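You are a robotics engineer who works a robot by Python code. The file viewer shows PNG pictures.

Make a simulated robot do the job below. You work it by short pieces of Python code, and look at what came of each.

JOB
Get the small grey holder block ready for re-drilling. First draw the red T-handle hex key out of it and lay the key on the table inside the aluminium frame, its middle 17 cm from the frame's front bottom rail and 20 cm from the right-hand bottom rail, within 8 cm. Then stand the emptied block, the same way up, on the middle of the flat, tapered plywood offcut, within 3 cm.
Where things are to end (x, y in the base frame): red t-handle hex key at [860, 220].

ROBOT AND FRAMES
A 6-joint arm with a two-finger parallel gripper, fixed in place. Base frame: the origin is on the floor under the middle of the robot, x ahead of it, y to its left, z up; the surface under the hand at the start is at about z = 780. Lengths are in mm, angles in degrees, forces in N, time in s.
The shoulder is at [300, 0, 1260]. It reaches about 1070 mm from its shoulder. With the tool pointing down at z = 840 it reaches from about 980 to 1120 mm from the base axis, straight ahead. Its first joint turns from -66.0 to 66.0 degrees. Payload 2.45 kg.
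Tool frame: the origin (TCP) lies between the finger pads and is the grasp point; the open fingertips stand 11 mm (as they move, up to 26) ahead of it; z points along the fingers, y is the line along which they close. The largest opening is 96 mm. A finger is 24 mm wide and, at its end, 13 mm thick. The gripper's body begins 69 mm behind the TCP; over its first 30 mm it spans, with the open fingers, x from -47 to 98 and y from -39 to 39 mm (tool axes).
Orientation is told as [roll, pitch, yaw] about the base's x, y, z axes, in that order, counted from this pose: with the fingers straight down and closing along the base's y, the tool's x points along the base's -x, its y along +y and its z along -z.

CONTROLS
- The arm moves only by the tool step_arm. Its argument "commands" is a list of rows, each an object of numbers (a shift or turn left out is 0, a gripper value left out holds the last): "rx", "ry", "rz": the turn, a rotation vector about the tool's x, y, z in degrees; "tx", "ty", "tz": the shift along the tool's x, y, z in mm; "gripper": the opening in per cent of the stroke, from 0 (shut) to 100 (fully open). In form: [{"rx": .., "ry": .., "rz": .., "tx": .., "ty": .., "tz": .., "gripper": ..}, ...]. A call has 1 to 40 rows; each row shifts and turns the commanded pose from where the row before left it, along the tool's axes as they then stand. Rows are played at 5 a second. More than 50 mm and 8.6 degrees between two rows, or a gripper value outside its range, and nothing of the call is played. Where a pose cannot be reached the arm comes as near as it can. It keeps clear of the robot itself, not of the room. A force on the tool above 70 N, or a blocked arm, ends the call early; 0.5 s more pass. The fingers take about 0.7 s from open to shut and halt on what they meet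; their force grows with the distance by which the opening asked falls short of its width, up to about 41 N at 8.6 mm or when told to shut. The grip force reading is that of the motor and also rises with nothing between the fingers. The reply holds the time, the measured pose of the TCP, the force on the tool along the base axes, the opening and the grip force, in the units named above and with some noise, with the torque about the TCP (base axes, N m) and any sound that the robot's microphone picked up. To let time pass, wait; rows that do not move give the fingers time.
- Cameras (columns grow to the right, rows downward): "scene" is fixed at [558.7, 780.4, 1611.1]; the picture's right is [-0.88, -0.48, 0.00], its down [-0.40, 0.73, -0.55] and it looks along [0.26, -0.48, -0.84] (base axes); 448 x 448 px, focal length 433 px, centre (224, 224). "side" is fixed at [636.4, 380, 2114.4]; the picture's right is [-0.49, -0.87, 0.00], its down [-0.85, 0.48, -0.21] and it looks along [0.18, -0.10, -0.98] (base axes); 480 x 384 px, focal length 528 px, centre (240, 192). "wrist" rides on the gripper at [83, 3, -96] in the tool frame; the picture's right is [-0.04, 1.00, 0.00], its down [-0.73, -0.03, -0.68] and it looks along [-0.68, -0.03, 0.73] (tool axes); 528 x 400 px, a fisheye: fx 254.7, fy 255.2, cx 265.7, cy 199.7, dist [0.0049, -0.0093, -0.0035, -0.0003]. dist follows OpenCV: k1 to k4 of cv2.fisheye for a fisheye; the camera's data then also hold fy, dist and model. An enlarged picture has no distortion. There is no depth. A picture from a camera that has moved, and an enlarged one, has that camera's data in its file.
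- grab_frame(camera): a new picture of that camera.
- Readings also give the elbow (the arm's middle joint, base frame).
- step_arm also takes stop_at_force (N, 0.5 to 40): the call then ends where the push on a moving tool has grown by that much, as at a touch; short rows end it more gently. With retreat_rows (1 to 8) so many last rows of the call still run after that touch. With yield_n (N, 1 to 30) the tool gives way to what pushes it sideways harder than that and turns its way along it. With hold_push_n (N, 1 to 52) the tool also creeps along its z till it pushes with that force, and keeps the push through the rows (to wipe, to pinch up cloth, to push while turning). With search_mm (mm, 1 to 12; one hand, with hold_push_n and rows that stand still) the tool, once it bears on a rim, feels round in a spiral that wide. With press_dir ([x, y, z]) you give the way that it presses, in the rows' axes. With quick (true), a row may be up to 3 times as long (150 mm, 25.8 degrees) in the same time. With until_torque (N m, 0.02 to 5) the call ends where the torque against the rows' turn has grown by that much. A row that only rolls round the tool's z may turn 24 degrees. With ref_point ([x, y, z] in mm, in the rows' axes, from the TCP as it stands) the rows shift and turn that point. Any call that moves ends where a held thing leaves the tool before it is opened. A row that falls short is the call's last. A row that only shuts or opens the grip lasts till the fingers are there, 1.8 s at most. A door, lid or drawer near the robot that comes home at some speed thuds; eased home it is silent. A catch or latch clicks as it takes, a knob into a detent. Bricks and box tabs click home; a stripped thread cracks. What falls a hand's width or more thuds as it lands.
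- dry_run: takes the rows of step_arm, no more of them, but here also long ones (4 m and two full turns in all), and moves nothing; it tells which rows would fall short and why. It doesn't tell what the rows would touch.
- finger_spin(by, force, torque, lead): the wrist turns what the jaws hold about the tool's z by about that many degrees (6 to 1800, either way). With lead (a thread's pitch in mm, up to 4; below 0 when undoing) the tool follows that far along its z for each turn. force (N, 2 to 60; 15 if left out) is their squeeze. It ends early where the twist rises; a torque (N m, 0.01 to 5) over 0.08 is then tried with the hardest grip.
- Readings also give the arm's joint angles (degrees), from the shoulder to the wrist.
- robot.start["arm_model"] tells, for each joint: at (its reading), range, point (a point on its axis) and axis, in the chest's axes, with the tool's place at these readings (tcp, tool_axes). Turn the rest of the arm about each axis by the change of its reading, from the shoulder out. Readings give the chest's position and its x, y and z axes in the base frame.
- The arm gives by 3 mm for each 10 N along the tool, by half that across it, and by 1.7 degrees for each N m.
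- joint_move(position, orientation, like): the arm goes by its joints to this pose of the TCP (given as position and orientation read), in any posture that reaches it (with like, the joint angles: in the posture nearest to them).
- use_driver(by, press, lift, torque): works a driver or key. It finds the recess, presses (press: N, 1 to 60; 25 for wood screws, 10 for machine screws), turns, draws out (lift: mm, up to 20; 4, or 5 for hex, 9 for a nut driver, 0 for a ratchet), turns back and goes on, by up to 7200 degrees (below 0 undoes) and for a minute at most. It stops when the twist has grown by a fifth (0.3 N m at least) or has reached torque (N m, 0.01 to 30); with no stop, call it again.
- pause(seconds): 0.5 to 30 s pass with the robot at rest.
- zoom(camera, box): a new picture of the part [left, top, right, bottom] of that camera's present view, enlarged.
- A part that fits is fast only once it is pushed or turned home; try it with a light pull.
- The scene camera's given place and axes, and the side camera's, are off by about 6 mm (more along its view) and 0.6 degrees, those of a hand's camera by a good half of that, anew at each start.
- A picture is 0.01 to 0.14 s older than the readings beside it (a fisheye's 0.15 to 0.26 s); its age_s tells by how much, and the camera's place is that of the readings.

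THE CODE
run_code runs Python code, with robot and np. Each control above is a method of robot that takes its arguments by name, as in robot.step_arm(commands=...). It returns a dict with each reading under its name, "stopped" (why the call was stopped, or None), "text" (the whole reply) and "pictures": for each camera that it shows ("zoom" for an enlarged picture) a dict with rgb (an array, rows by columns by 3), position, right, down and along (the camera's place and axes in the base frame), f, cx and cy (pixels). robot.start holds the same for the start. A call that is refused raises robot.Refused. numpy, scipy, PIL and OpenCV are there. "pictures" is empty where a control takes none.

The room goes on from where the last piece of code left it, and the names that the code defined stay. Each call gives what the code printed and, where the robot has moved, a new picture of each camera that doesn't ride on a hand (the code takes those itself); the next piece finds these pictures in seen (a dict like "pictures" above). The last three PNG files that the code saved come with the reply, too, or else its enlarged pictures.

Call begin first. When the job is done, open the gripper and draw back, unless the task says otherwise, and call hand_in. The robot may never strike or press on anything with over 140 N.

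Request:
begin()

```text
The code runs in /workdir/runs/start0.
clock: 0.0
position: [986.0, 231.1, 883.3]
orientation: [0.0, 0.1, 0.0]
force: [0.6, -0.2, -1.0]
moment: [0.02, 0.02, -0.01]
opening: 96.0
grip_force: 0.0
joint angles: [-18.7, 45.6, 0.0, 69.4, 0.0, -115.0, 18.7]
elbow: [629.1, 111.2, 979.9]
chest position: [302.4, 0.9, 1259.7]
chest axes: [[1.0, 0.0, -0.002], [0.0, 1.0, -0.0005], [0.002, 0.0005, 1.0]]
at 0 s; pictures: scene, side
```

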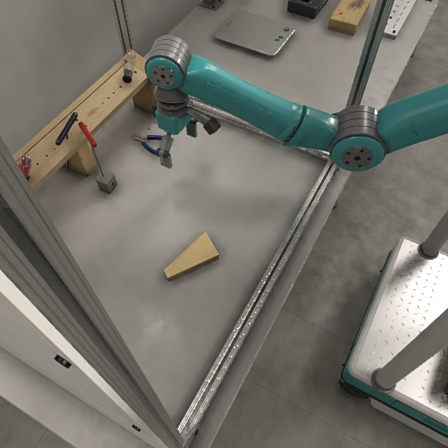

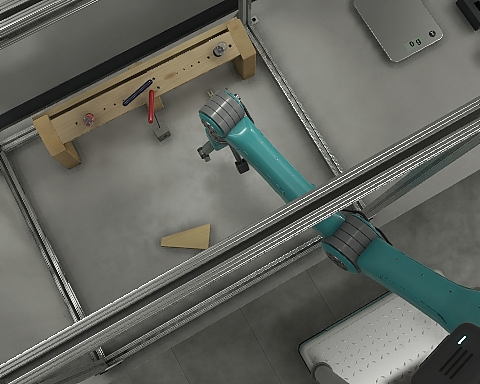

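```python
from PIL import Image
import cv2, json
print({k:v for k,v in robot.start.items() if k not in ('pictures',)})
def save(p,name,scale=1):
    im=Image.fromarray(p['rgb'])
    if scale!=1: im=im.resize((int(im.width*scale),int(im.height*scale)),Image.LANCZOS)
    im.save(name)
def info(p): return {k:v for k,v in p.items() if k!='rgb'}
z1=robot.zoom(camera='scene',box=[50,100,150,200])['pictures']['zoom']
z2=robot.zoom(camera='side',box=[110,65,200,155])['pictures']['zoom']
w=robot.grab_frame(camera='wrist')['pictures']['wrist']
print(info(z1),info(z2),info(w),z1['rgb'].shape)
save(z1,'a.png');save(z2,'b.png');save(w,'c.png',2)
```

```text
{'stopped': None, 'text': 'clock: 0.0\nposition: [986.0, 231.1, 883.3]\norientation: [0.0, 0.1, 0.0]\nforce: [0.6, -0.2, -1.0]\nmoment: [0.02, 0.02, -0.01]\nopening: 96.0\ngrip_force: 0.0\njoint angles: [-18.7, 45.6, 0.0, 69.4, 0.0, -115.0, 18.7]\nelbow: [629.1, 111.2, 979.9]\nchest position: [302.4, 0.9, 1259.7]\nchest axes: [[1.0, 0.0, -0.002], [0.0, 1.0, -0.0005], [0.002, 0.0005, 1.0]]', 'clock': 0.0, 'position': [986.0, 231.1, 883.3], 'orientation': [0.0, 0.1, 0.0], 'force': [0.6, -0.2, -1.0], 'moment': [0.02, 0.02, -0.01], 'opening': 96.0, 'grip_force': 0.0, 'joint angles': [-18.7, 45.6, 0.0, 69.4, 0.0, -115.0, 18.7], 'elbow': [629.1, 111.2, 979.9], 'chest position': [302.4, 0.9, 1259.7], 'chest axes': [[1.0, 0.0, -0.002], [0.0, 1.0, -0.0005], [0.002, 0.0005, 1.0]], 'arm_model': {'at': [-18.68, 45.58, 0.0, 69.45, -0.02, -114.97, 18.67], 'range': [[-64.0, 64.0], [-84.0, 124.0], [0.0, 0.0], [2.0, 147.0], [-164.0, 164.0], [-115.0, 115.0], [-172.0, 172.0]], 'point': [[-2.8, -0.7, 101.0], [-2.6, -0.6, 1.0], [88.0, 30.0, -92.3], [326.5, 110.6, -280.6], [451.3, 152.8, -264.0], [681.6, 230.6, -149.9], [681.8, 230.6, -219.9]], 'axis':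 [[0.002, 0.0005, -1.0], [0.3203, -0.9473, 0.0002], [0.0, 0.0, 0.0], [0.3203, -0.9473, 0.0002], [0.8575, 0.29, 0.425], [0.3201, -0.9474, 0.0006], [0.0031, 0.0005, -1.0]], 'slides': [False, False, False, False, False, False, False], 'tcp': [682.2, 230.7, -371.5], 'tool_axes': [[-1.0, 0.0, -0.0031], [0.0, 1.0, 0.0005], [0.0031, 0.0005, -1.0]]}}
{'position': array([ 558.7,  780.4, 1611.1]), 'right': array([-0.8761, -0.4821,  0.    ]), 'down': array([-0.4028,  0.732 , -0.5495]), 'along': array([ 0.2649, -0.4814, -0.8355]), 'f': 1939.7, 'cx': 779.5, 'cy': 555.5, 'age_s': 0.051} {'position': array([ 636.4,  380. , 2114.4]), 'right': array([-0.4929, -0.8701,  0.    ]), 'down': array([-0.8513,  0.4823, -0.2069]), 'along': array([ 0.18  , -0.102 , -0.9784]), 'f': 2250.7, 'cx': 602.7, 'cy': 541.9, 'age_s': 0.027} {'position': array([903.7, 233.7, 980. ]), 'right': array([ 0.039 ,  0.9992, -0.    ]), 'down': array([ 0.7345, -0.0286,  0.678 ]), 'along': array([ 0.6774, -0.0264, -0.7351]), 'f': 254.7, 'cx': 265.7, 'cy': 199.7, 'fy': 255.2, 'dist': array([ 0.0049, -0.0093, -0.0035, -0.0003]), 'model': 'fisheye', 'age_s': 0.178} (448, 448, 3)
at 0 s; pictures: a.png, b.png, c.png
```

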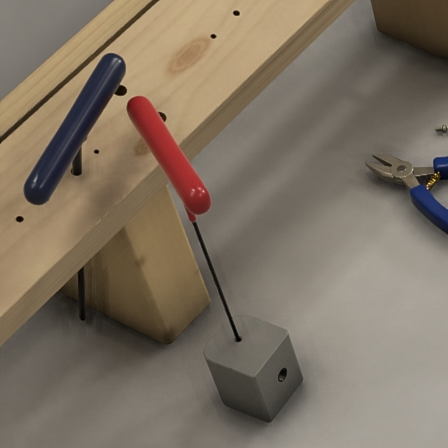

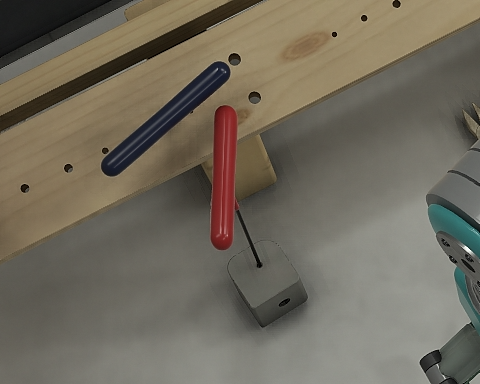

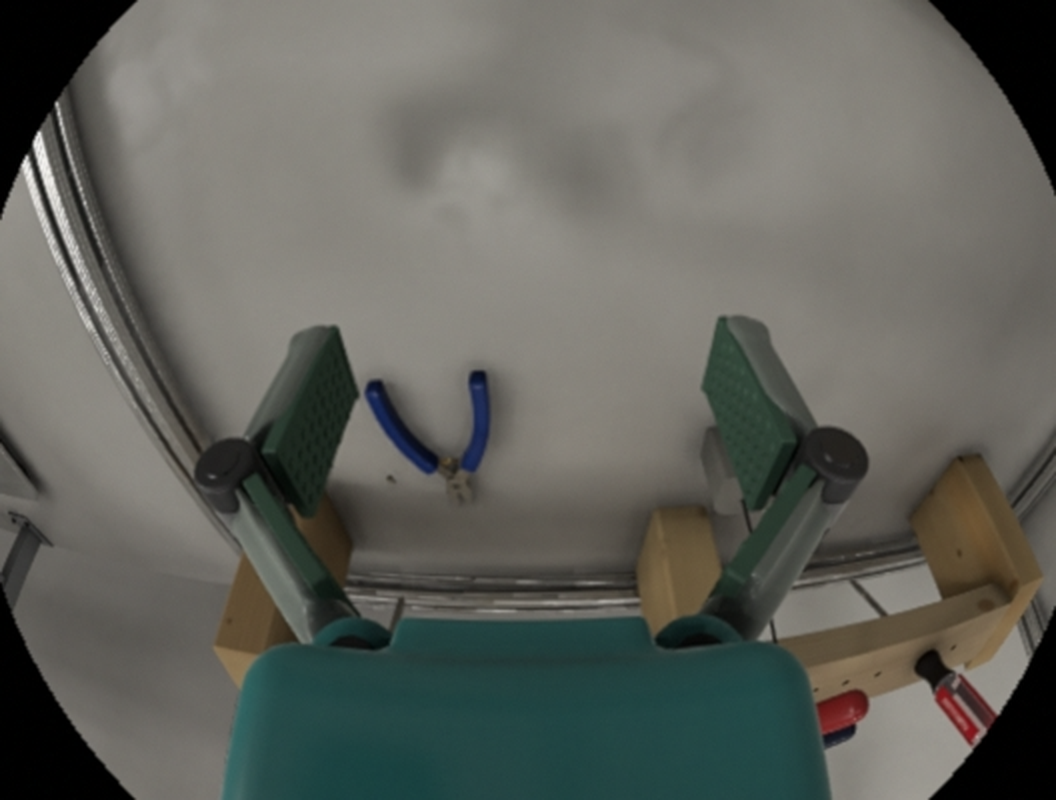

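```python
def ray(p,u,v):
    if p.get('model')=='fisheye':
        K=np.array([[p['f'],0,p['cx']],[0,p['fy'],p['cy']],[0,0,1.]])
        xd=(u-p['cx'])/p['f']; yd=(v-p['cy'])/p['fy']; td=np.hypot(xd,yd); th=td
        k=p['dist']
        for _ in range(20):
            th=td/(1+k[0]*th**2+k[1]*th**4+k[2]*th**6+k[3]*th**8)
        s=np.sin(th)/max(td,1e-9)
        d=p['right']*xd*s+p['down']*yd*s+p['along']*np.cos(th)
    else:
        d=p['right']*(u-p['cx'])/p['f']+p['down']*(v-p['cy'])/p['f']+p['along']
    return np.array(p['position'],float),d/np.linalg.norm(d)
def proj(p,X):
    d=np.array(X,float)-p['position']; x,y,z=d@p['right'],d@p['down'],d@p['along']
    if p.get('model')=='fisheye':
        r=np.hypot(x,y); th=np.arctan2(r,z); k=p['dist']
        td=th*(1+k[0]*th**2+k[1]*th**4+k[2]*th**6+k[3]*th**8)
        return np.array([p['cx']+p['f']*td*x/r,p['cy']+p['fy']*td*y/r])
    return np.array([p['cx']+p['f']*x/z,p['cy']+p['f']*y/z])
def tri(*obs):
    A=np.zeros((3,3));b=np.zeros(3);R=[]
    for p,u,v in obs:
        o,d=ray(p,u,v);M=np.eye(3)-np.outer(d,d);A+=M;b+=M@o;R.append((o,M))
    X=np.linalg.solve(A,b)
    return X.round(1),[round(float(np.linalg.norm(M@(X-o))),1) for o,M in R]
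def onz(p,u,v,z):
    o,d=ray(p,u,v);return (o+d*(z-o[2])/d[2]).round(1)
print('h far',tri((z1,138,107),(z2,226,114)))
print('h near',tri((z1,199,202),(z2,222,240)))
print('entry',tri((z1,238,339),(z2,259,265)))
print('side hole',tri((z1,283,375),(z2,285,302)))
print('top corner',tri((z1,255,376),(z2,253,308)),tri((z1,289,331),(z2,300,281)))
print('bot corner',tri((z1,270,422),(z2,263,327)),tri((z1,303,378),(z2,308,299)))
print('blue',tri((z1,113,66),(z2,220,71)),tri((z1,38,191),(z2,112,166)))
z3=robot.zoom(camera='scene',box=[150,210,240,300])['pictures']['zoom']
z4=robot.zoom(camera='side',box=[145,200,235,272])['pictures']['zoom']
z5=robot.zoom(camera='side',box=[20,0,280,208])['pictures']['zoom']
save(z3,'a.png');save(z4,'b.png');save(z5,'c.png',2)
```

```text
h far (array([1163.9,  320.7,  948.4]), [0.7, 0.7])
h near (array([1099.8,  356.2,  948.2]), [0.2, 0.2])
entry (array([1126.3,  341.4,  818.2]), [0.3, 0.3])
side hole (array([1105.4,  337.9,  796.7]), [0.1, 0.1])
top corner (array([1103.9,  357. ,  817.7]), [0.1, 0.1]) (array([1104.8,  324.8,  819.6]), [0.5, 0.5])
bot corner (array([1104.8,  356.8,  777.3]), [0.3, 0.3]) (array([1107. ,  324.1,  777.9]), [0.3, 0.3])
blue (array([1182.5,  312.3,  959.5]), [0.4, 0.4]) (array([1165.9,  389.1,  952.3]), [0.5, 0.5])
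at 0 s; pictures: a.png, b.png, c.png
```

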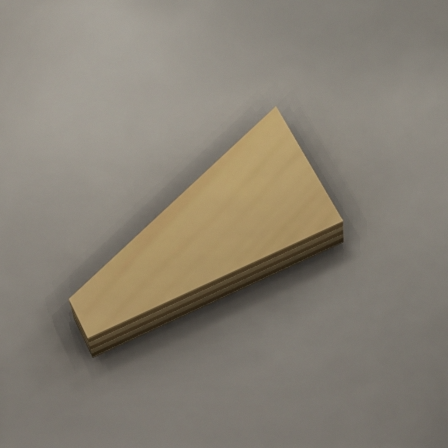

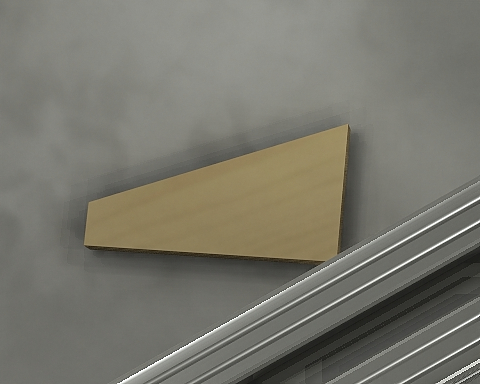

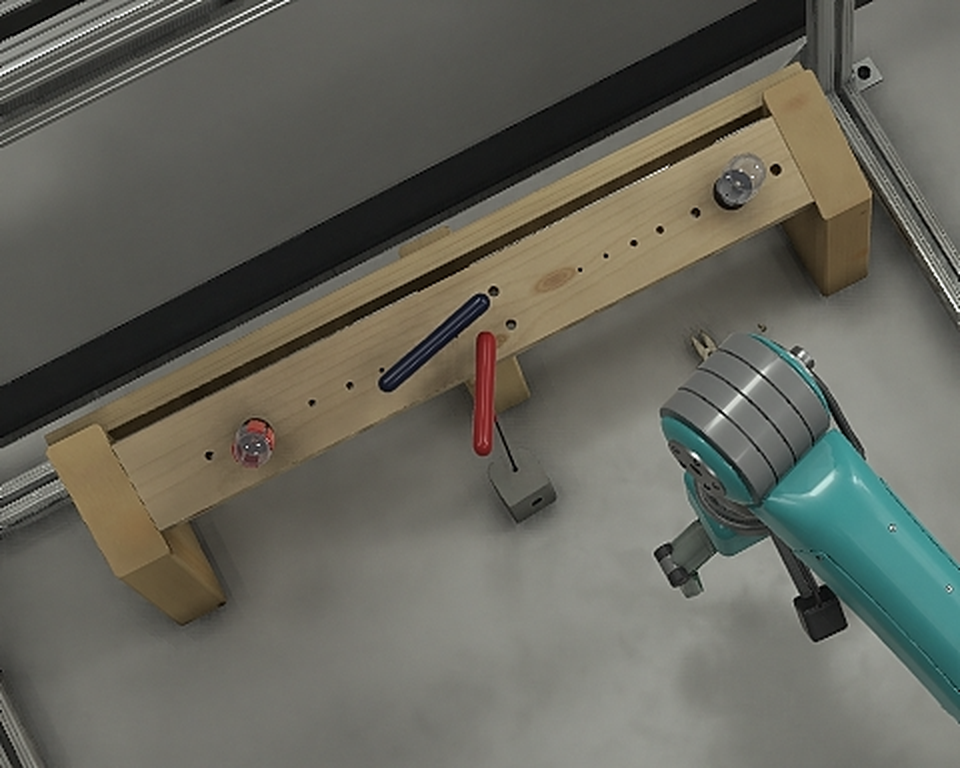

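```python
C=[tri((z3,276,107),(z4,348,124)),tri((z3,343,221),(z4,337,261)),tri((z3,88,338),(z4,85,245)),tri((z3,69,299),(z4,88,202))]
for c in C: print(c)
z6=robot.zoom(camera='scene',box=[270,70,420,220])['pictures']['zoom']
z7=robot.zoom(camera='side',box=[270,130,450,274])['pictures']['zoom']
z8=robot.zoom(camera='scene',box=[0,20,230,250])['pictures']['zoom']
save(z6,'a.png',2);save(z7,'b.png',2);save(z8,'c.png',2)
```

```text
(array([845.4, 347.3, 793.8]), [0.9, 0.9])
(array([791.1, 383. , 792. ]), [1.0, 1.0])
(array([857.3, 483. , 790.2]), [0.1, 0.1])
(array([874.1, 472. , 791.7]), [0.3, 0.3])
at 0 s; pictures: a.png, b.png, c.png
```

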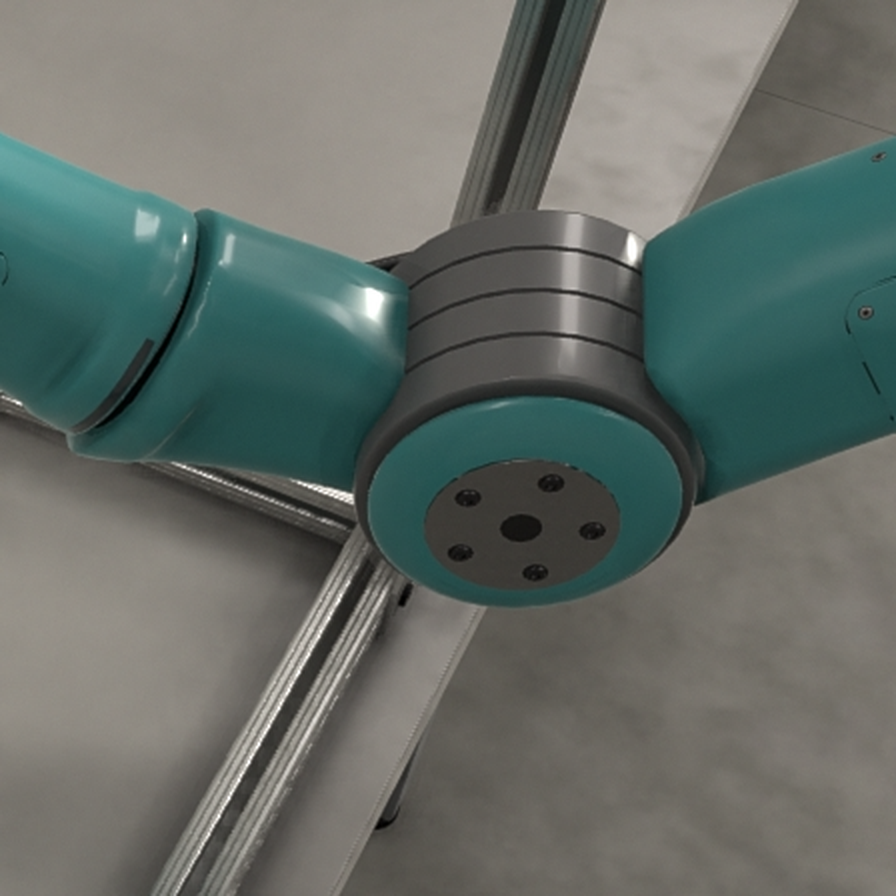

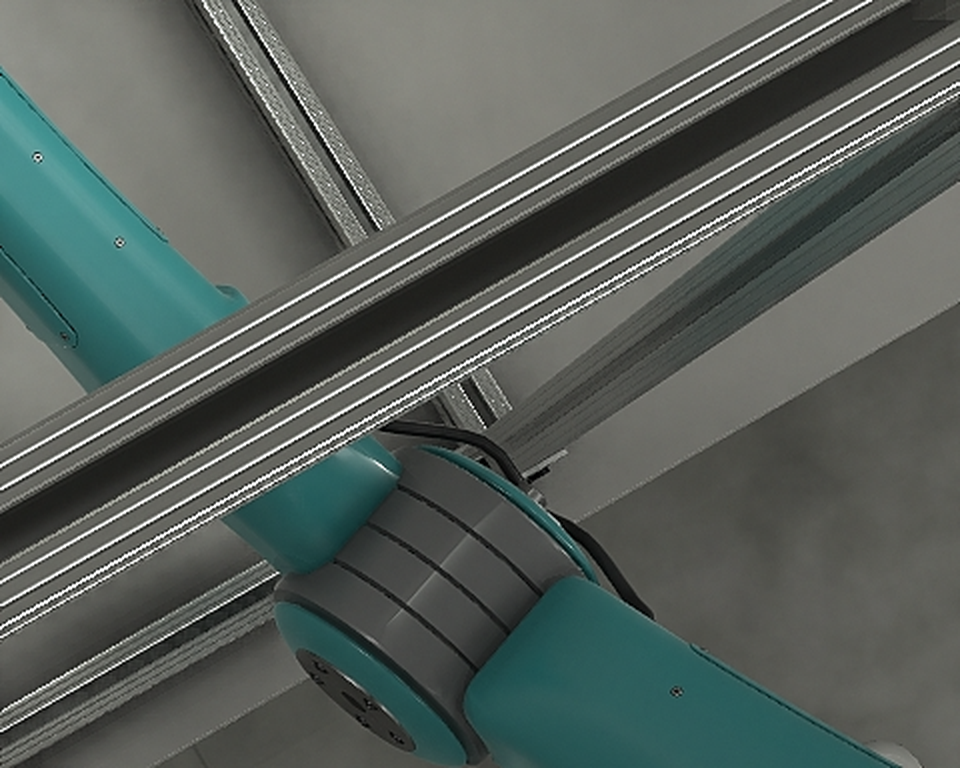

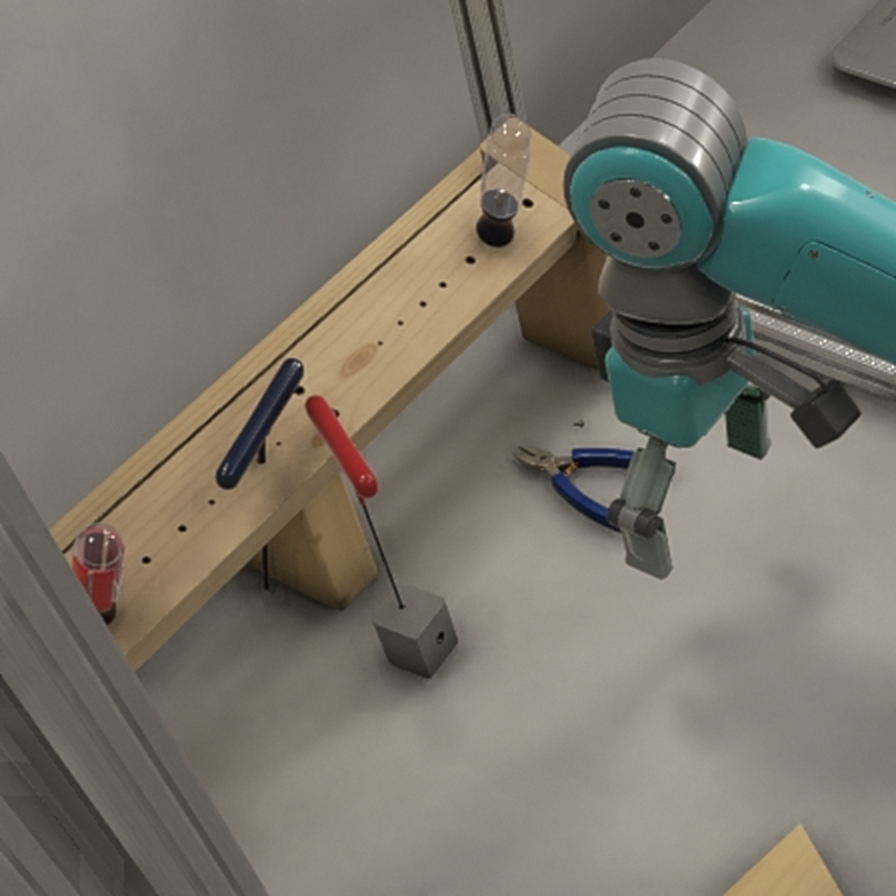

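```python
print('holes',tri((z8,527/2,203/2),(z5,776/2,170/2)),tri((z8,470/2,260/2),(z5,696/2,213/2)),tri((z8,146/2,560/2),(z5,312/2,403/2)))
zt=tri((z8,470/2,260/2),(z5,696/2,213/2))[0][2]
print('rack front edge',onz(z5,160/2,530/2,zt),onz(z5,815/2,203/2,zt),onz(z5,500/2,362/2,zt))
print('mid leg foot',onz(z8,342/2,608/2,778),onz(z8,377/2,573/2,778),onz(z5,528/2,398/2,778))
print('right rail',[onz(z7,u/2,v/2,808) for u,v in [(200,0),(255,0),(355,245),(393,222),(470,425),(510,408)]])
print('front rail',[onz(z6,u/2,v/2,808) for u,v in [(360,528),(390,590),(152,896),(215,896)]])
# post edges: intersect in plan of two views
for p,pts in ((z6,[(452,220),(515,0),(540,208),(606,0)]),(z7,[(510,410),(760,210),(560,445),(960,180)])):
    for u,v in pts:
        o,d=ray(p,u/2,v/2); print(u,v,[ (o+d*(x-o[0])/d[0]).round(0) for x in (660,690)])
print('elbow cap',tri((z6,521/2,527/2),(z7,355/2,698/2)))
print('elbow cable',onz(z7,535/2,495/2,980),onz(z7,490/2,445/2,980))
print('wrist cap',tri((z8,635/2,220/2),(z5,695/2,463/2)))
print('cam box',tri((z8,828/2,412/2),(z5,820/2,615/2)))
```

```text
holes (array([1185.3,   96.6,  923.8]), [0.2, 0.2]) (array([1185. ,  157.5,  922.8]), [0.0, 0.0]) (array([1193. ,  438.3,  920.7]), [1.0, 1.0])
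rack front edge [1162.2  560.2  922.8] [1152.5   85.6  922.8] [1156.2  318.8  922.8]
mid leg foot [1188.   338.6  778. ] [1186.7  304.5  778. ] [1184.7  306.5  778. ]
right rail [array([933.5,  10.3, 808. ]), array([920.3, -13. , 808. ]), array([791.9,   9.2, 808. ]), array([792.5, -12.6, 808. ]), array([690.8,   7.9, 808. ]), array([688.4, -12.9, 808. ])]
front rail [array([677.1,  21.7, 808. ]), array([654.2,  47.3, 808. ]), array([678.6, 231.4, 808. ]), array([658., 220., 808.])]
452 220 [array([ 660.,  134., 1066.]), array([690., -58., 905.])]
515 0 [array([ 660.,  140., 1150.]), array([ 690.,  -50., 1013.])]
540 208 [array([660., -67., 916.]), array([ 690., -318.,  710.])]
606 0 [array([ 660.,  -56., 1020.]), array([ 690., -303.,  846.])]
510 410 [array([ 660.,  199., 1513.]), array([690., -31., 747.])]
760 210 [array([ 660.,  206., 1701.]), array([ 690.,  -15., 1175.])]
560 445 [array([660.,   6., 904.]), array([ 690., -470., -634.])]
960 180 [array([ 6.600e+02, -1.000e+00,  1.337e+03]), array([ 690., -486.,  348.])]
elbow cap (array([609.3, 155.1, 975.9]), [2.9, 2.9])
elbow cable [646.1  49.3 980. ] [672.6  54.2 980. ]
wrist cap (array([ 971.5,  262.1, 1104. ]), [1.6, 1.6])
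cam box (array([888.5, 230.9, 995.6]), [1.2, 1.2])
at 0 s; pictures: none, as the robot has not moved
```

```python
from scipy.spatial.transform import Rotation as Rot, Slerp
from scipy.optimize import least_squares
AM=robot.start['arm_model']
CP=np.array(robot.start['chest position']); CA=np.array(robot.start['chest axes']).T
R0=np.diag([-1.,1,-1])
def o2R(o): return Rot.from_euler('xyz',o,degrees=True).as_matrix()@R0
def R2o(R): return Rot.from_matrix(R@R0).as_euler('xyz',degrees=True)
def fk(q):
    R=np.eye(3);t=np.zeros(3);pts=[]
    for i in range(7):
        a=np.array(AM['axis'][i]);p=np.array(AM['point'][i])
        pts.append(CP+CA@(R@p+t))
        if np.linalg.norm(a)<.5: continue
        Ri=Rot.from_rotvec(a/np.linalg.norm(a)*np.radians(q[i]-AM['at'][i])).as_matrix()
        t=R@(p-Ri@p)+t;R=R@Ri
    return CP+CA@(R@np.array(AM['tcp'])+t),CA@R@np.array(AM['tool_axes']).T,pts
idx=[0,1,3,4,5,6]
lo=np.array([AM['range'][i][0] for i in idx]);hi=np.array([AM['range'][i][1] for i in idx])
def ik(P,R,q0):
    def full(x):
        q=np.zeros(7);q[idx]=x;return q
    def f(x):
        p,r,_=fk(full(x));return np.r_[p-P,200*Rot.from_matrix(r@R.T).as_rotvec()]
    s=least_squares(f,np.clip(np.array(q0,float)[idx],lo+1e-3,hi-1e-3),bounds=(lo,hi))
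    return full(s.x),np.linalg.norm(s.fun)
def mkR(yaw,lean,roll=0):
    return Rot.from_euler('z',yaw,degrees=True).as_matrix()@Rot.from_euler('y',-lean,degrees=True).as_matrix()@R0@Rot.from_euler('z',roll,degrees=True).as_matrix()
np.set_printoptions(suppress=True,precision=1,linewidth=150)
qs=robot.start['joint angles']
print(fk(qs)[0])
S=np.array([1130,340,895.])
for yaw,lean,back in [(38,80,20),(40,80,20),(25,80,120),(30,80,70),(25,60,120)]:
    R=mkR(yaw,lean,180);P=S-R[:,2]*back
    for q0 in ([-18,45,0,60,40,-40,150],[-18,45,0,60,-40,-40,-150],[-18,45,0,60,-40,-40,150],[-18,45,0,60,40,-40,-150]):
        q,e=ik(P,R,q0)
        if e<1: print(yaw,lean,back,q,round(e,1),'elbow',fk(q)[2][3],'wrist',fk(q)[2][5])
for lean in (5,10,15,20):
    q,e=ik(np.array([830,210,805.]),mkR(22,lean),qs);print('lay',lean,q,round(e,1),fk(q)[2][3])
for lean in (25,30,35,40):
    q,e=ik(np.array([1118,341,812.]),mkR(0,lean),qs);print('blk',lean,q,round(e,1),fk(q)[2][3])
```

```text
[983.7 231.7 886.6]
38 80 20 [-16.7  32.7   0.   67.4  47.1 -29.2 132.9] 0.0 elbow [563.3  79.5 908.2] wrist [942.5 193.5 936.9]
38 80 20 [-16.7  32.7   0.   67.4  47.1 -29.2 132.9] 0.0 elbow [563.3  79.5 908.2] wrist [942.5 193.5 936.9]
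40 80 20 [-16.1  33.2   0.   66.5  51.  -30.9 129. ] 0.0 elbow [567.1  77.4 910.6] wrist [947.7 187.1 936.9]
40 80 20 [-16.1  33.2   0.   66.5  51.  -30.9 129. ] 0.0 elbow [567.1  77.4 910.6] wrist [947.7 187.1 936.9]
25 80 120 [-20.6  18.2   0.   92.9   8.4 -31.4 172. ] 0.2 elbow [466.5  62.9 850.5] wrist [825.2 197.7 954.2]
25 80 120 [-20.6  18.2   0.   92.9   8.4 -31.4 172. ] 0.2 elbow [466.5  62.9 850.5] wrist [825.2 197.7 954.2]
30 80 70 [-18.6  24.7   0.   81.7  23.8 -28.7 156.9] 0.0 elbow [511.4  71.7 873.3] wrist [881.3 196.4 945.6]
30 80 70 [-18.6  24.7   0.   81.7  23.8 -28.7 156.9] 0.0 elbow [511.4  71.7 873.3] wrist [881.3 196.4 945.6]
lay 5 [ -21.6   19.7    0.   101.4    0.  -115.    -0.4] 4.1 [475.1  69.6 855.2]
lay 10 [ -21.6   17.8    0.   104.2    0.1 -111.9   -0.4] 0.0 [462.6  64.6 849.2]
lay 15 [ -21.5   15.4    0.   107.     0.1 -107.4   -0.4] 0.0 [446.3  58.1 842.2]
lay 20 [ -21.5   12.9    0.   109.6    0.2 -102.5   -0.4] 0.0 [429.5  51.4 835.8]
blk 25 [-25.2  61.1   0.   24.8 -11.6 -63.5  28.3] 0.0 [ 670.6  174.7 1081.7]
blk 30 [-25.7  55.5   0.   34.9 -14.  -63.6  29. ] 0.0 [ 651.3  169.6 1042.1]
blk 35 [-26.2  51.5   0.   41.1 -16.8 -61.6  30.1] 0.0 [ 635.5  165.8 1015.9]
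blk 40 [-26.8  48.4   0.   45.6 -19.8 -58.7  31.7] 0.0 [621.4 162.4 995.6]
at 0 s; pictures: none, as the robot has not moved
```

```python
st={'r':robot.start}
def cur():
    r=st['r'];return np.array(r['position'],float),o2R(r['orientation'])
def show(r):
    st['r']=r
    print('t',r['clock'],'pos',r['position'],'ori',r['orientation'],'F',r['force'],'M',r['moment'],'open',r['opening'],'gf',r['grip_force'],'q',r['joint angles'],'stop',r['stopped'])
    extra=[l for l in r['text'].split('\n') if l.split(':')[0] not in ('clock','position','orientation','force','moment','opening','grip_force','joint angles','elbow','chest position','chest axes')]
    if extra: print('  ',extra)
    return r
def plan(wps,step=25,ang=5,start=None):
    P,R=cur() if start is None else start
    rows=[];poses=[]
    for P1,R1 in wps:
        P1=np.array(P1,float)
        a=np.degrees(np.linalg.norm(Rot.from_matrix(R.T@R1).as_rotvec()))
        n=max(1,int(np.ceil(max(np.linalg.norm(P1-P)/step,a/ang))))
        sl=Slerp([0,1],Rot.from_matrix([R,R1]));Pa=P.copy()
        for i in range(1,n+1):
            Pn=Pa+(P1-Pa)*i/n;Rn=sl(i/n).as_matrix()
            t=R.T@(Pn-P);rv=np.degrees(Rot.from_matrix(R.T@Rn).as_rotvec())
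            rows.append(dict(tx=float(t[0]),ty=float(t[1]),tz=float(t[2]),rx=float(rv[0]),ry=float(rv[1]),rz=float(rv[2])))
            P,R=Pn,Rn;poses.append((P,R))
    return rows,poses
def check(poses,verbose=False,q=None):
    q=np.array(st['r']['joint angles']) if q is None else q
    worst=dict(err=0,q1=-99,railz=9999,camz=9999,dq=0)
    for P,R in poses:
        qn,e=ik(P,R,q);dq=np.abs(qn-q).max();q=qn;pts=fk(q)[2]
        a,b=pts[4],pts[5]
        rz=min((a+(b-a)*(x-a[0])/(b[0]-a[0]))[2] for x in (655,690))
        cz=min((P+R@np.array(c))[2] for c in [(118,20,-110),(118,-20,-110),(98,39,-69),(98,-39,-69),(100,0,-85),(-47,39,-69),(-47,-39,-69)])
        worst=dict(err=max(worst['err'],e),q1=max(worst['q1'],q[0]),railz=min(worst['railz'],rz),camz=min(worst['camz'],cz),dq=max(worst['dq'],dq))
        if verbose: print(P,q,round(e,1),round(rz),round(cz))
    print('check',{k:round(float(v),1) for k,v in worst.items()},'q_end',q,'rows',len(poses))
    return worst
def go(wps,step=25,ang=5,grip=None,**kw):
    rows,poses=plan(wps,step,ang);w=check(poses)
    assert w['err']<2 and w['q1']<-15 and w['railz']>865,w
    if grip is not None: rows[0]['gripper']=grip
    for i in range(0,len(rows),40):
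        r=show(robot.step_arm(commands=rows[i:i+40],**kw))
        if r['stopped']: break
    return r
wps=[((960,270,960),mkR(15,30,0)),((960,280,970),mkR(25,45,90)),((960,280,970),mkR(32,55,150))]
rows,poses=plan(wps,25,7);check(poses,True)
print(robot.dry_run(commands=rows)['text'])
```

```text
[980.8 238.9 898.6] [ -19.6   43.     0.    76.    -1.2 -113.2   16.2] 0.0 940 957
[975.6 246.7 914. ] [ -20.7   40.6    0.    82.5   -2.3 -111.3   13.8] 0.0 939 961
[970.4 254.4 929.3] [ -21.7   38.4    0.    88.3   -3.2 -108.9   11.3] 0.0 941 964
[965.2 262.2 944.7] [ -22.6   36.2    0.    93.5   -3.9 -106.     8.9] 0.0 946 967
[960. 270. 960.] [ -23.6   34.2    0.    98.2   -4.4 -102.7    6.5] 0.0 954 971
[960.  270.8 960.8] [ -23.2   33.9    0.    98.7   -2.9 -102.1   13.2] 0.0 954 968
[960.  271.7 961.7] [ -22.8   33.6    0.    99.2   -1.6 -101.3   20. ] 0.0 954 965
[960.  272.5 962.5] [ -22.5   33.1    0.    99.8   -0.4 -100.4   26.7] 0.0 954 964
[960.  273.3 963.3] [-22.3  32.7   0.  100.4   0.7 -99.3  33.5] 0.0 954 964
[960.  274.2 964.2] [-22.1  32.1   0.  101.    1.5 -98.2  40.2] 0.0 954 964
[960. 275. 965.] [-21.9  31.6   0.  101.7   2.2 -96.9  47. ] 0.0 954 965
[960.  275.8 965.8] [-21.8  31.    0.  102.3   2.7 -95.5  53.7] 0.0 955 968
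[960.  276.7 966.7] [-21.8  30.3   0.  103.    3.  -94.1  60.5] 0.0 956 971
[960.  277.5 967.5] [-21.8  29.7   0.  103.6   3.  -92.7  67.4] 0.0 957 975
[960.  278.3 968.3] [-22.   29.1   0.  104.2   2.8 -91.2  74.2] 0.0 958 979
[960.  279.2 969.2] [-22.1  28.5   0.  104.8   2.5 -89.7  81.1] 0.0 960 985
[960. 280. 970.] [-22.4  27.9   0.  105.3   1.8 -88.2  88.1] 0.0 961 991
[960. 280. 970.] [-22.   27.5   0.  105.6   3.3 -87.4  93.9] 0.0 960 986
[960. 280. 970.] [-21.6  27.1   0.  105.8   4.6 -86.5  99.7] 0.0 960 981
[960. 280. 970.] [-21.2  26.7   0.  106.1   5.8 -85.4 105.5] 0.0 959 977
[960. 280. 970.] [-20.9  26.2   0.  106.4   6.9 -84.2 111.3] 0.0 958 973
[960. 280. 970.] [-20.6  25.7   0.  106.6   7.8 -82.9 117.1] 0.0 958 969
[960. 280. 970.] [-20.3  25.1   0.  106.9   8.6 -81.6 122.9] 0.0 957 966
[960. 280. 970.] [-20.1  24.5   0.  107.2   9.3 -80.1 128.8] 0.0 957 964
[960. 280. 970.] [-20.   24.    0.  107.5   9.8 -78.5 134.7] 0.0 957 962
[960. 280. 970.] [-19.9  23.3   0.  107.8  10.1 -76.9 140.7] 0.0 957 960
check {'err': 0.0, 'q1': -19.6, 'railz': 938.8, 'camz': 956.8, 'dq': 7.0} q_end [-19.9  23.3   0.  107.8  10.1 -76.9 140.7] rows 26
every row is in reach
at 0 s; pictures: scene, side
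```

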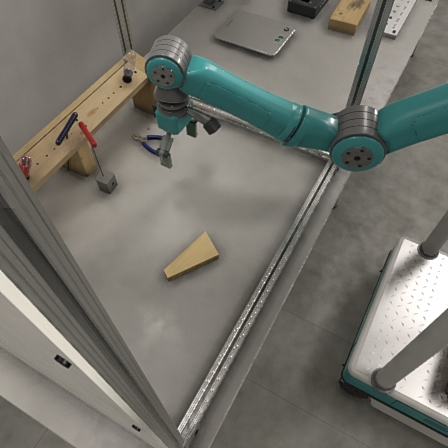

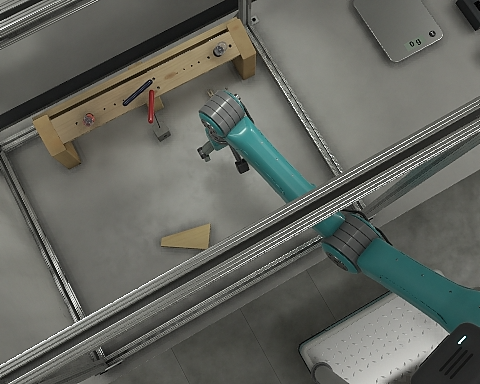

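```python
go(wps,25,7)
Rv=mkR(32,78,180)
go([(S-Rv[:,2]*110+[0,0,15],Rv)],20,5)
w1=robot.grab_frame(camera='wrist')['pictures']['wrist'];save(w1,'a.png',2)
print(proj(w1,[1132,338.5,948]),proj(w1,[1126.3,341.4,818.2]))
```

```text
check {'err': 0.0, 'q1': -19.6, 'railz': 938.8, 'camz': 956.8, 'dq': 7.0} q_end [-19.9  23.3   0.  107.8  10.1 -76.9 140.7] rows 26
t 6.3 pos [957.8, 280.8, 971.8] ori [35.9, 45.0, -102.3] F [-0.6, -0.3, -0.5] M [0.02, -0.01, -0.02] open 96.0 gf 0.0 q [-20.0, 23.3, 0.0, 108.6, 10.1, -77.7, 140.5] stop None
   ["joints allow a turn about the tool's z of: [30.0, -310.0]"]
check {'err': 0.0, 'q1': -16.8, 'railz': 889.5, 'camz': 901.2, 'dq': 5.1} q_end [-16.8  21.4   0.   91.8  24.5 -38.2 157.1] rows 8
t 8.4 pos [1039.1, 282.7, 932.9] ori [0.1, 78.0, -148.0] F [0.3, -0.4, 0.7] M [0.06, -0.02, 0.0] open 96.0 gf 0.1 q [-16.8, 21.3, 0.0, 92.3, 24.0, -38.4, 157.5] stop None
   ["joints allow a turn about the tool's z of: [10.0, -330.0]"]
[263.5  67.1] [263.9 178.3]
at 8 s; pictures: scene, side, a.png
```

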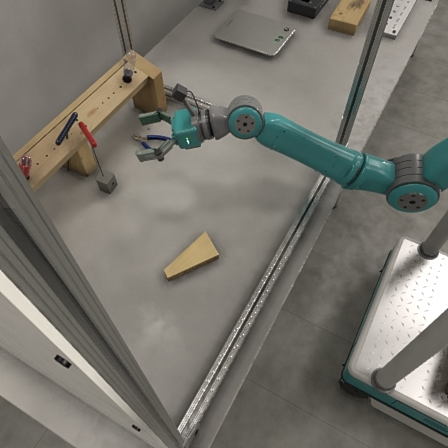

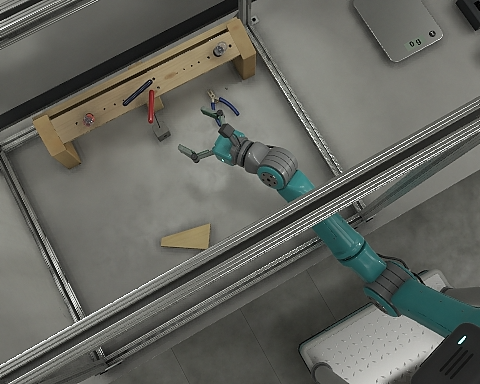

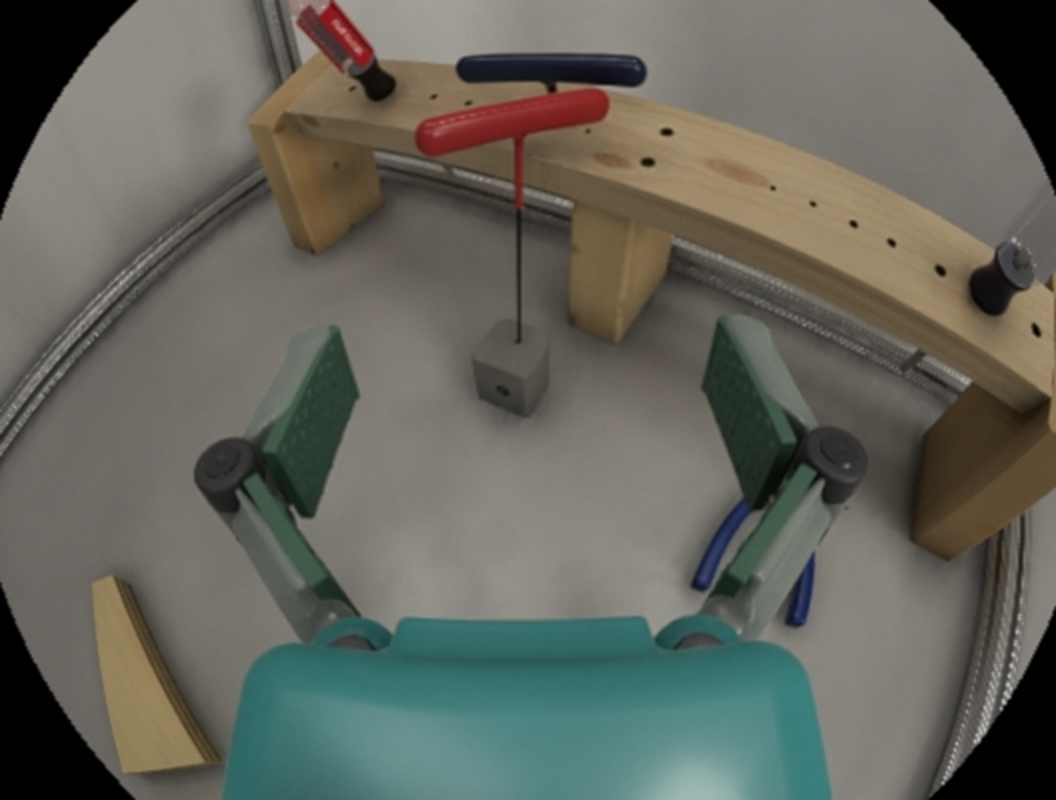

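```python
wa=robot.zoom(camera='wrist',box=[170,30,370,220])['pictures']['zoom'];save(wa,'a.png',2);print(info(wa),wa['rgb'].shape)
Rv2=mkR(40,70,180)
go([(np.array([1020,370,935.]),mkR(15,70,180-15))],20,5) if False else None
rows,poses=plan([(np.array([1030,380,935.]),mkR(30,75,170))],20,5);check(poses,True)
```

```text
{'position': array([ 976.8,  237.9, 1034.2]), 'right': array([ 0.5, -0.9, -0. ]), 'down': array([-0.7, -0.4, -0.6]), 'along': array([ 0.5,  0.3, -0.8]), 'f': 532.1, 'cx': 250.8, 'cy': 466.4, 'age_s': 0.171} (528, 528, 3)
[1037.3  302.2  933.3] [-18.8  22.1   0.   91.2  20.4 -38.  158.8] 0.0 892 901
[1035.5  321.6  933.7] [-20.8  22.8   0.   90.4  16.6 -37.9 160.4] 0.0 894 901
[1033.6  341.1  934.2] [-22.8  23.7   0.   89.5  12.8 -37.8 161.9] 0.0 897 901
[1031.8  360.5  934.6] [-24.7  24.6   0.   88.5   9.  -37.9 163.4] 0.0 900 901
[1030.  380.  935.] [-26.6  25.6   0.   87.2   5.3 -38.  164.9] 0.0 903 902
check {'err': 0.0, 'q1': -18.8, 'railz': 891.9, 'camz': 901.2, 'dq': 3.8} q_end [-26.6  25.6   0.   87.2   5.3 -38.  164.9] rows 5
at 8 s; pictures: a.png
```

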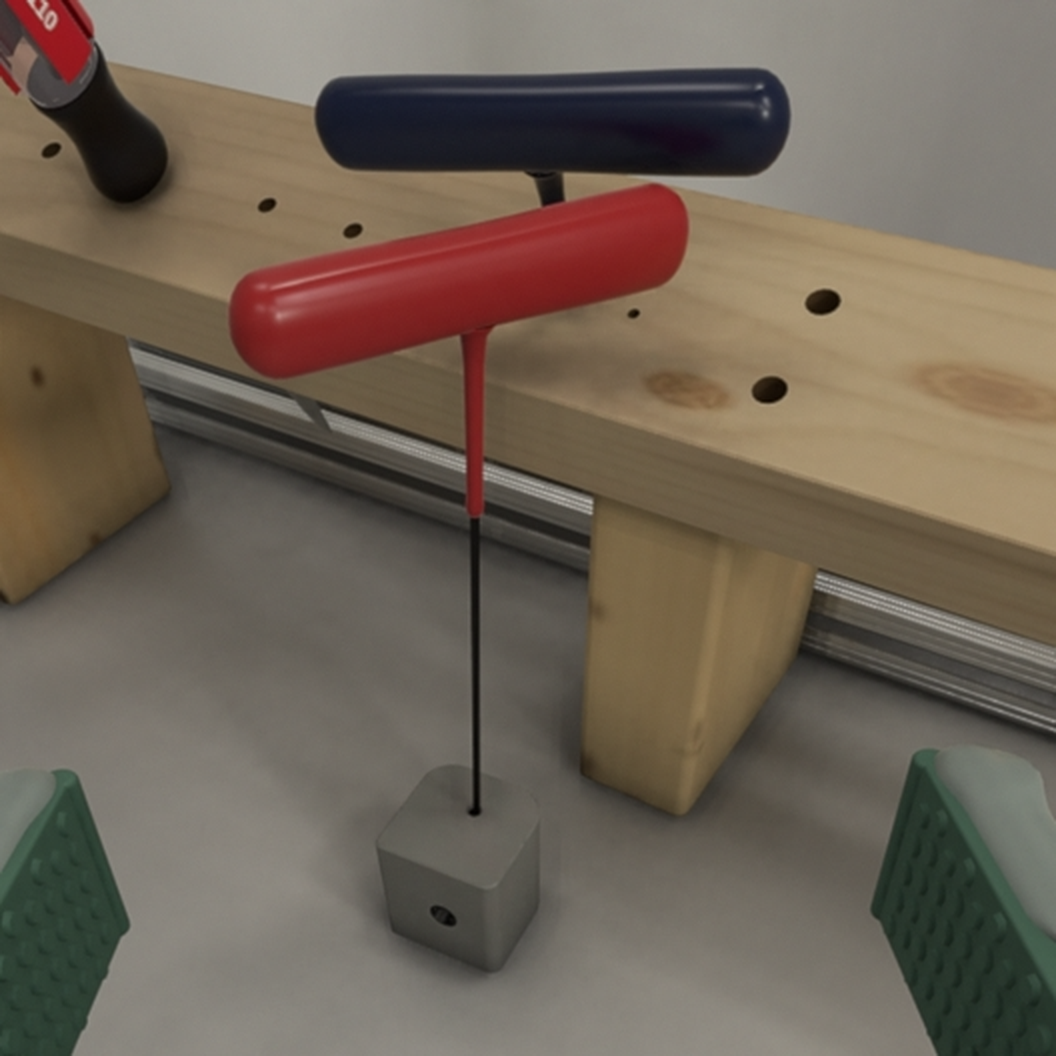

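```python
np.set_printoptions(suppress=True,precision=2,linewidth=150)
go([(np.array([1030,400,935.]),mkR(20,75,160))],20,5)
robot.pause(seconds=0.5)
w2=robot.grab_frame(camera='wrist')['pictures']['wrist']
c=(proj(w2,[1132,338.5,948])+proj(w2,[1126.3,341.4,790]))/2;print(c)
wb=robot.zoom(camera='wrist',box=[int(c[0]-100),int(max(0,c[1]-100)),int(c[0]+100),int(max(0,c[1]-100)+200)])['pictures']['zoom'];save(wb,'a.png',2)
```

```text
check {'err': 9.1, 'q1': -19.4, 'railz': 892.8, 'camz': 897.3, 'dq': 7.3} q_end [-30.74  27.1    0.    85.2  -13.17 -38.73 172.  ] rows 6
Traceback (most recent call last):
  File "code9", line 3, in <module>
    go([(np.array([1030,400,935.]),mkR(20,75,160))],20,5)
    ~~^^^^^^^^^^^^^^^^^^^^^^^^^^^^^^^^^^^^^^^^^^^^^^^^^^^
  File "code6", line 39, in go
    assert w['err']<2 and w['q1']<-15 and w['railz']>865,w
           ^^^^^^^^^^^^^^^^^^^^^^^^^^^^^^^^^^^^^^^^^^^^^
AssertionError: {'err': np.float64(9.116119749742058), 'q1': np.float64(-19.406733541336536), 'railz': np.float64(892.7722221572777), 'camz': np.float64(897.3135881737019), 'dq': np.float64(7.263390418965692)}
at 8 s; pictures: none, as the robot has not moved
```

```python
go([(np.array([1030,400,935.]),mkR(20,75,148))],20,5)
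robot.pause(seconds=0.5)
w2=robot.grab_frame(camera='wrist')['pictures']['wrist']
c=(proj(w2,[1132,338.5,948])+proj(w2,[1126.3,341.4,790]))/2;print(c)
wb=robot.zoom(camera='wrist',box=[int(c[0]-100),int(max(0,c[1]-100)),int(c[0]+100),int(max(0,c[1]-100)+200)])['pictures']['zoom'];save(wb,'a.png',2)
```

```text
check {'err': 0.0, 'q1': -19.0, 'railz': 892.5, 'camz': 894.4, 'dq': 6.2} q_end [-31.69  27.18   0.    84.67 -18.29 -38.59 165.55] rows 7
t 10.2 pos [1030.3, 398.4, 935.0] ori [62.8, 55.4, -93.0] F [0.0, -1.1, 0.4] M [0.0, 0.01, -0.01] open 96.0 gf 0.1 q [-31.7, 27.2, 0.0, 85.1, -18.2, -39.1, 165.7] stop None
   ["joints allow a turn about the tool's z of: [0.0, -330.0]"]
[330.97 191.24]
at 11 s; pictures: scene, side, a.png
```

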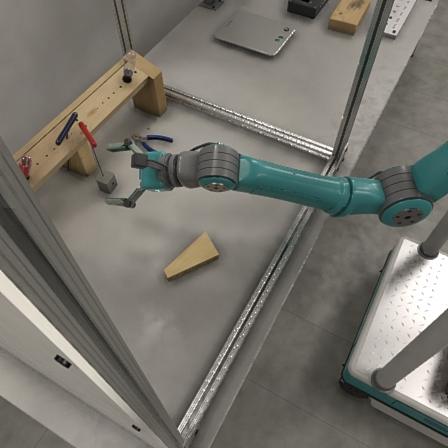

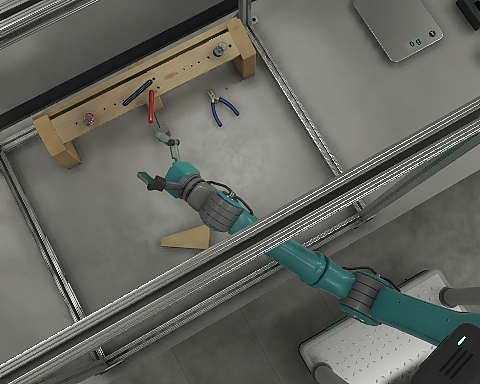

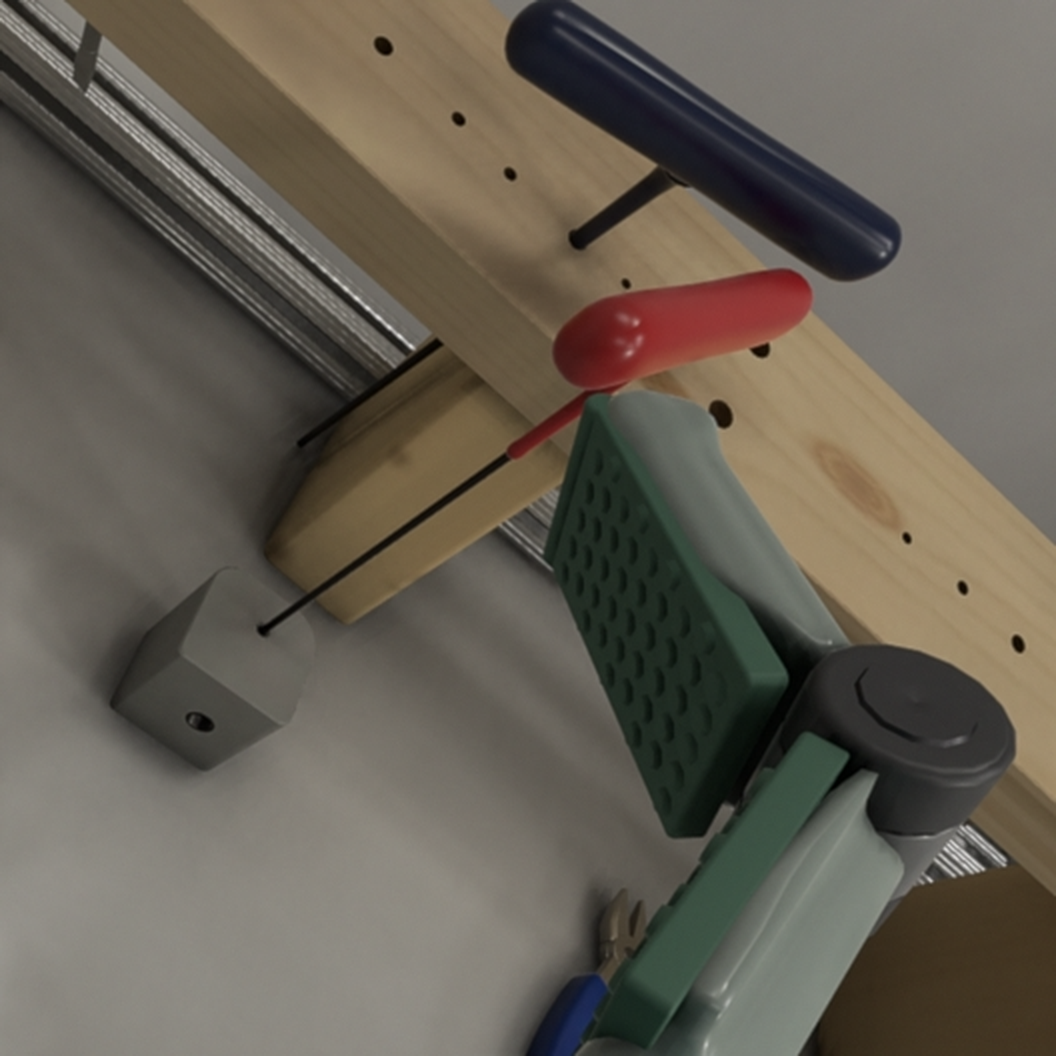

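```python
def T2(a,b): return tri((wa,a[0]/2,a[1]/2),(wb,b[0]/2,b[1]/2))
print('entry',T2((475,812),(264,630)))
print('sleeve end',T2((475,515),(512,453)))
print('near end',T2((280,322),(598,343)),'far end',T2((652,228),(783,297)))
print('top L',T2((378,846),(181,654)),'top R',T2((494,888),(287,724)))
print('bot L',T2((391,930),(111,706)),'bot R',T2((496,970),(207,770)))
print('side hole',T2((443,915),(200,720)))
print('sleeve end w/ side',tri((wa,475/2,515/2),(wb,256,226.5),(z2,238,210),(z1,193,221)))
print('blue',T2((362,122),(548,45)),T2((745,120),(858,237)))
Rv=mkR(36,80,180)
go([(np.array([1050,285,925.]),Rv)],20,5,grip=0)
show(robot.pause(seconds=0.5))
w3=robot.grab_frame(camera='wrist')['pictures']['wrist'];save(w3,'a.png',2)
P,R=cur()
c=proj(seen['side'],P) if False else proj(robot.start['pictures']['side'],P)
za=robot.zoom(camera='side',box=[int(c[0]-40),int(c[1]-32),int(c[0]+40),int(c[1]+32)])['pictures']['zoom'];save(za,'b.png',2)
c=proj(robot.start['pictures']['scene'],P)
zb=robot.zoom(camera='scene',box=[int(c[0]-38),int(c[1]-38),int(c[0]+38),int(c[1]+38)])['pictures']['zoom'];save(zb,'c.png',2)
```

```text
entry (array([1131. ,  350.4,  820.2]), [0.5, 0.5])
sleeve end (array([1135.6,  347. ,  907.3]), [0.5, 0.5])
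near end (array([1107.5,  363. ,  952.1]), [1.3, 1.3]) far end (array([1168.8,  327.6,  951.3]), [0.1, 0.1])
top L (array([1108.3,  366.3,  820. ]), [0.8, 0.8]) top R (array([1112.2,  332.9,  819.2]), [0.7, 0.7])
bot L (array([1107.8,  367.5,  781.9]), [0.6, 0.6]) bot R (array([1111.7,  334.1,  780.4]), [0.9, 0.9])
side hole (array([1109.4,  348.5,  800.5]), [0.5, 0.5])
sleeve end w/ side (array([1128. ,  343.5,  910.7]), [2.6, 5.7, 4.7, 2.1])
blue (array([1174.8,  394.6,  955.1]), [1.2, 1.2]) (array([1189.6,  320.8,  961.7]), [0.3, 0.3])
check {'err': 0.0, 'q1': -15.3, 'railz': 880.3, 'camz': 890.7, 'dq': 8.0} q_end [-15.26  22.71   0.    87.46  35.96 -36.42 145.97] rows 7
t 12.6 pos [1050.9, 285.4, 925.6] ori [1.6, 79.9, -142.3] F [0.8, -0.2, -0.5] M [-0.03, -0.01, 0.02] open 0.0 gf 32.6 q [-15.3, 22.7, 0.0, 88.1, 35.4, -36.9, 146.3] stop None
   ["joints allow a turn about the tool's z of: [20.0, -320.0]"]
t 13.1 pos [1051.1, 285.1, 925.5] ori [2.0, 79.9, -141.9] F [0.0, 0.1, -0.4] M [0.0, -0.01, 0.02] open 0.0 gf 33.7 q [-15.4, 22.7, 0.0, 88.1, 35.3, -36.9, 146.3] stop None
   ['mean force: [0.2, 0.09, 0.11]']
at 13 s; pictures: scene, side, a.png, b.png, c.png
```

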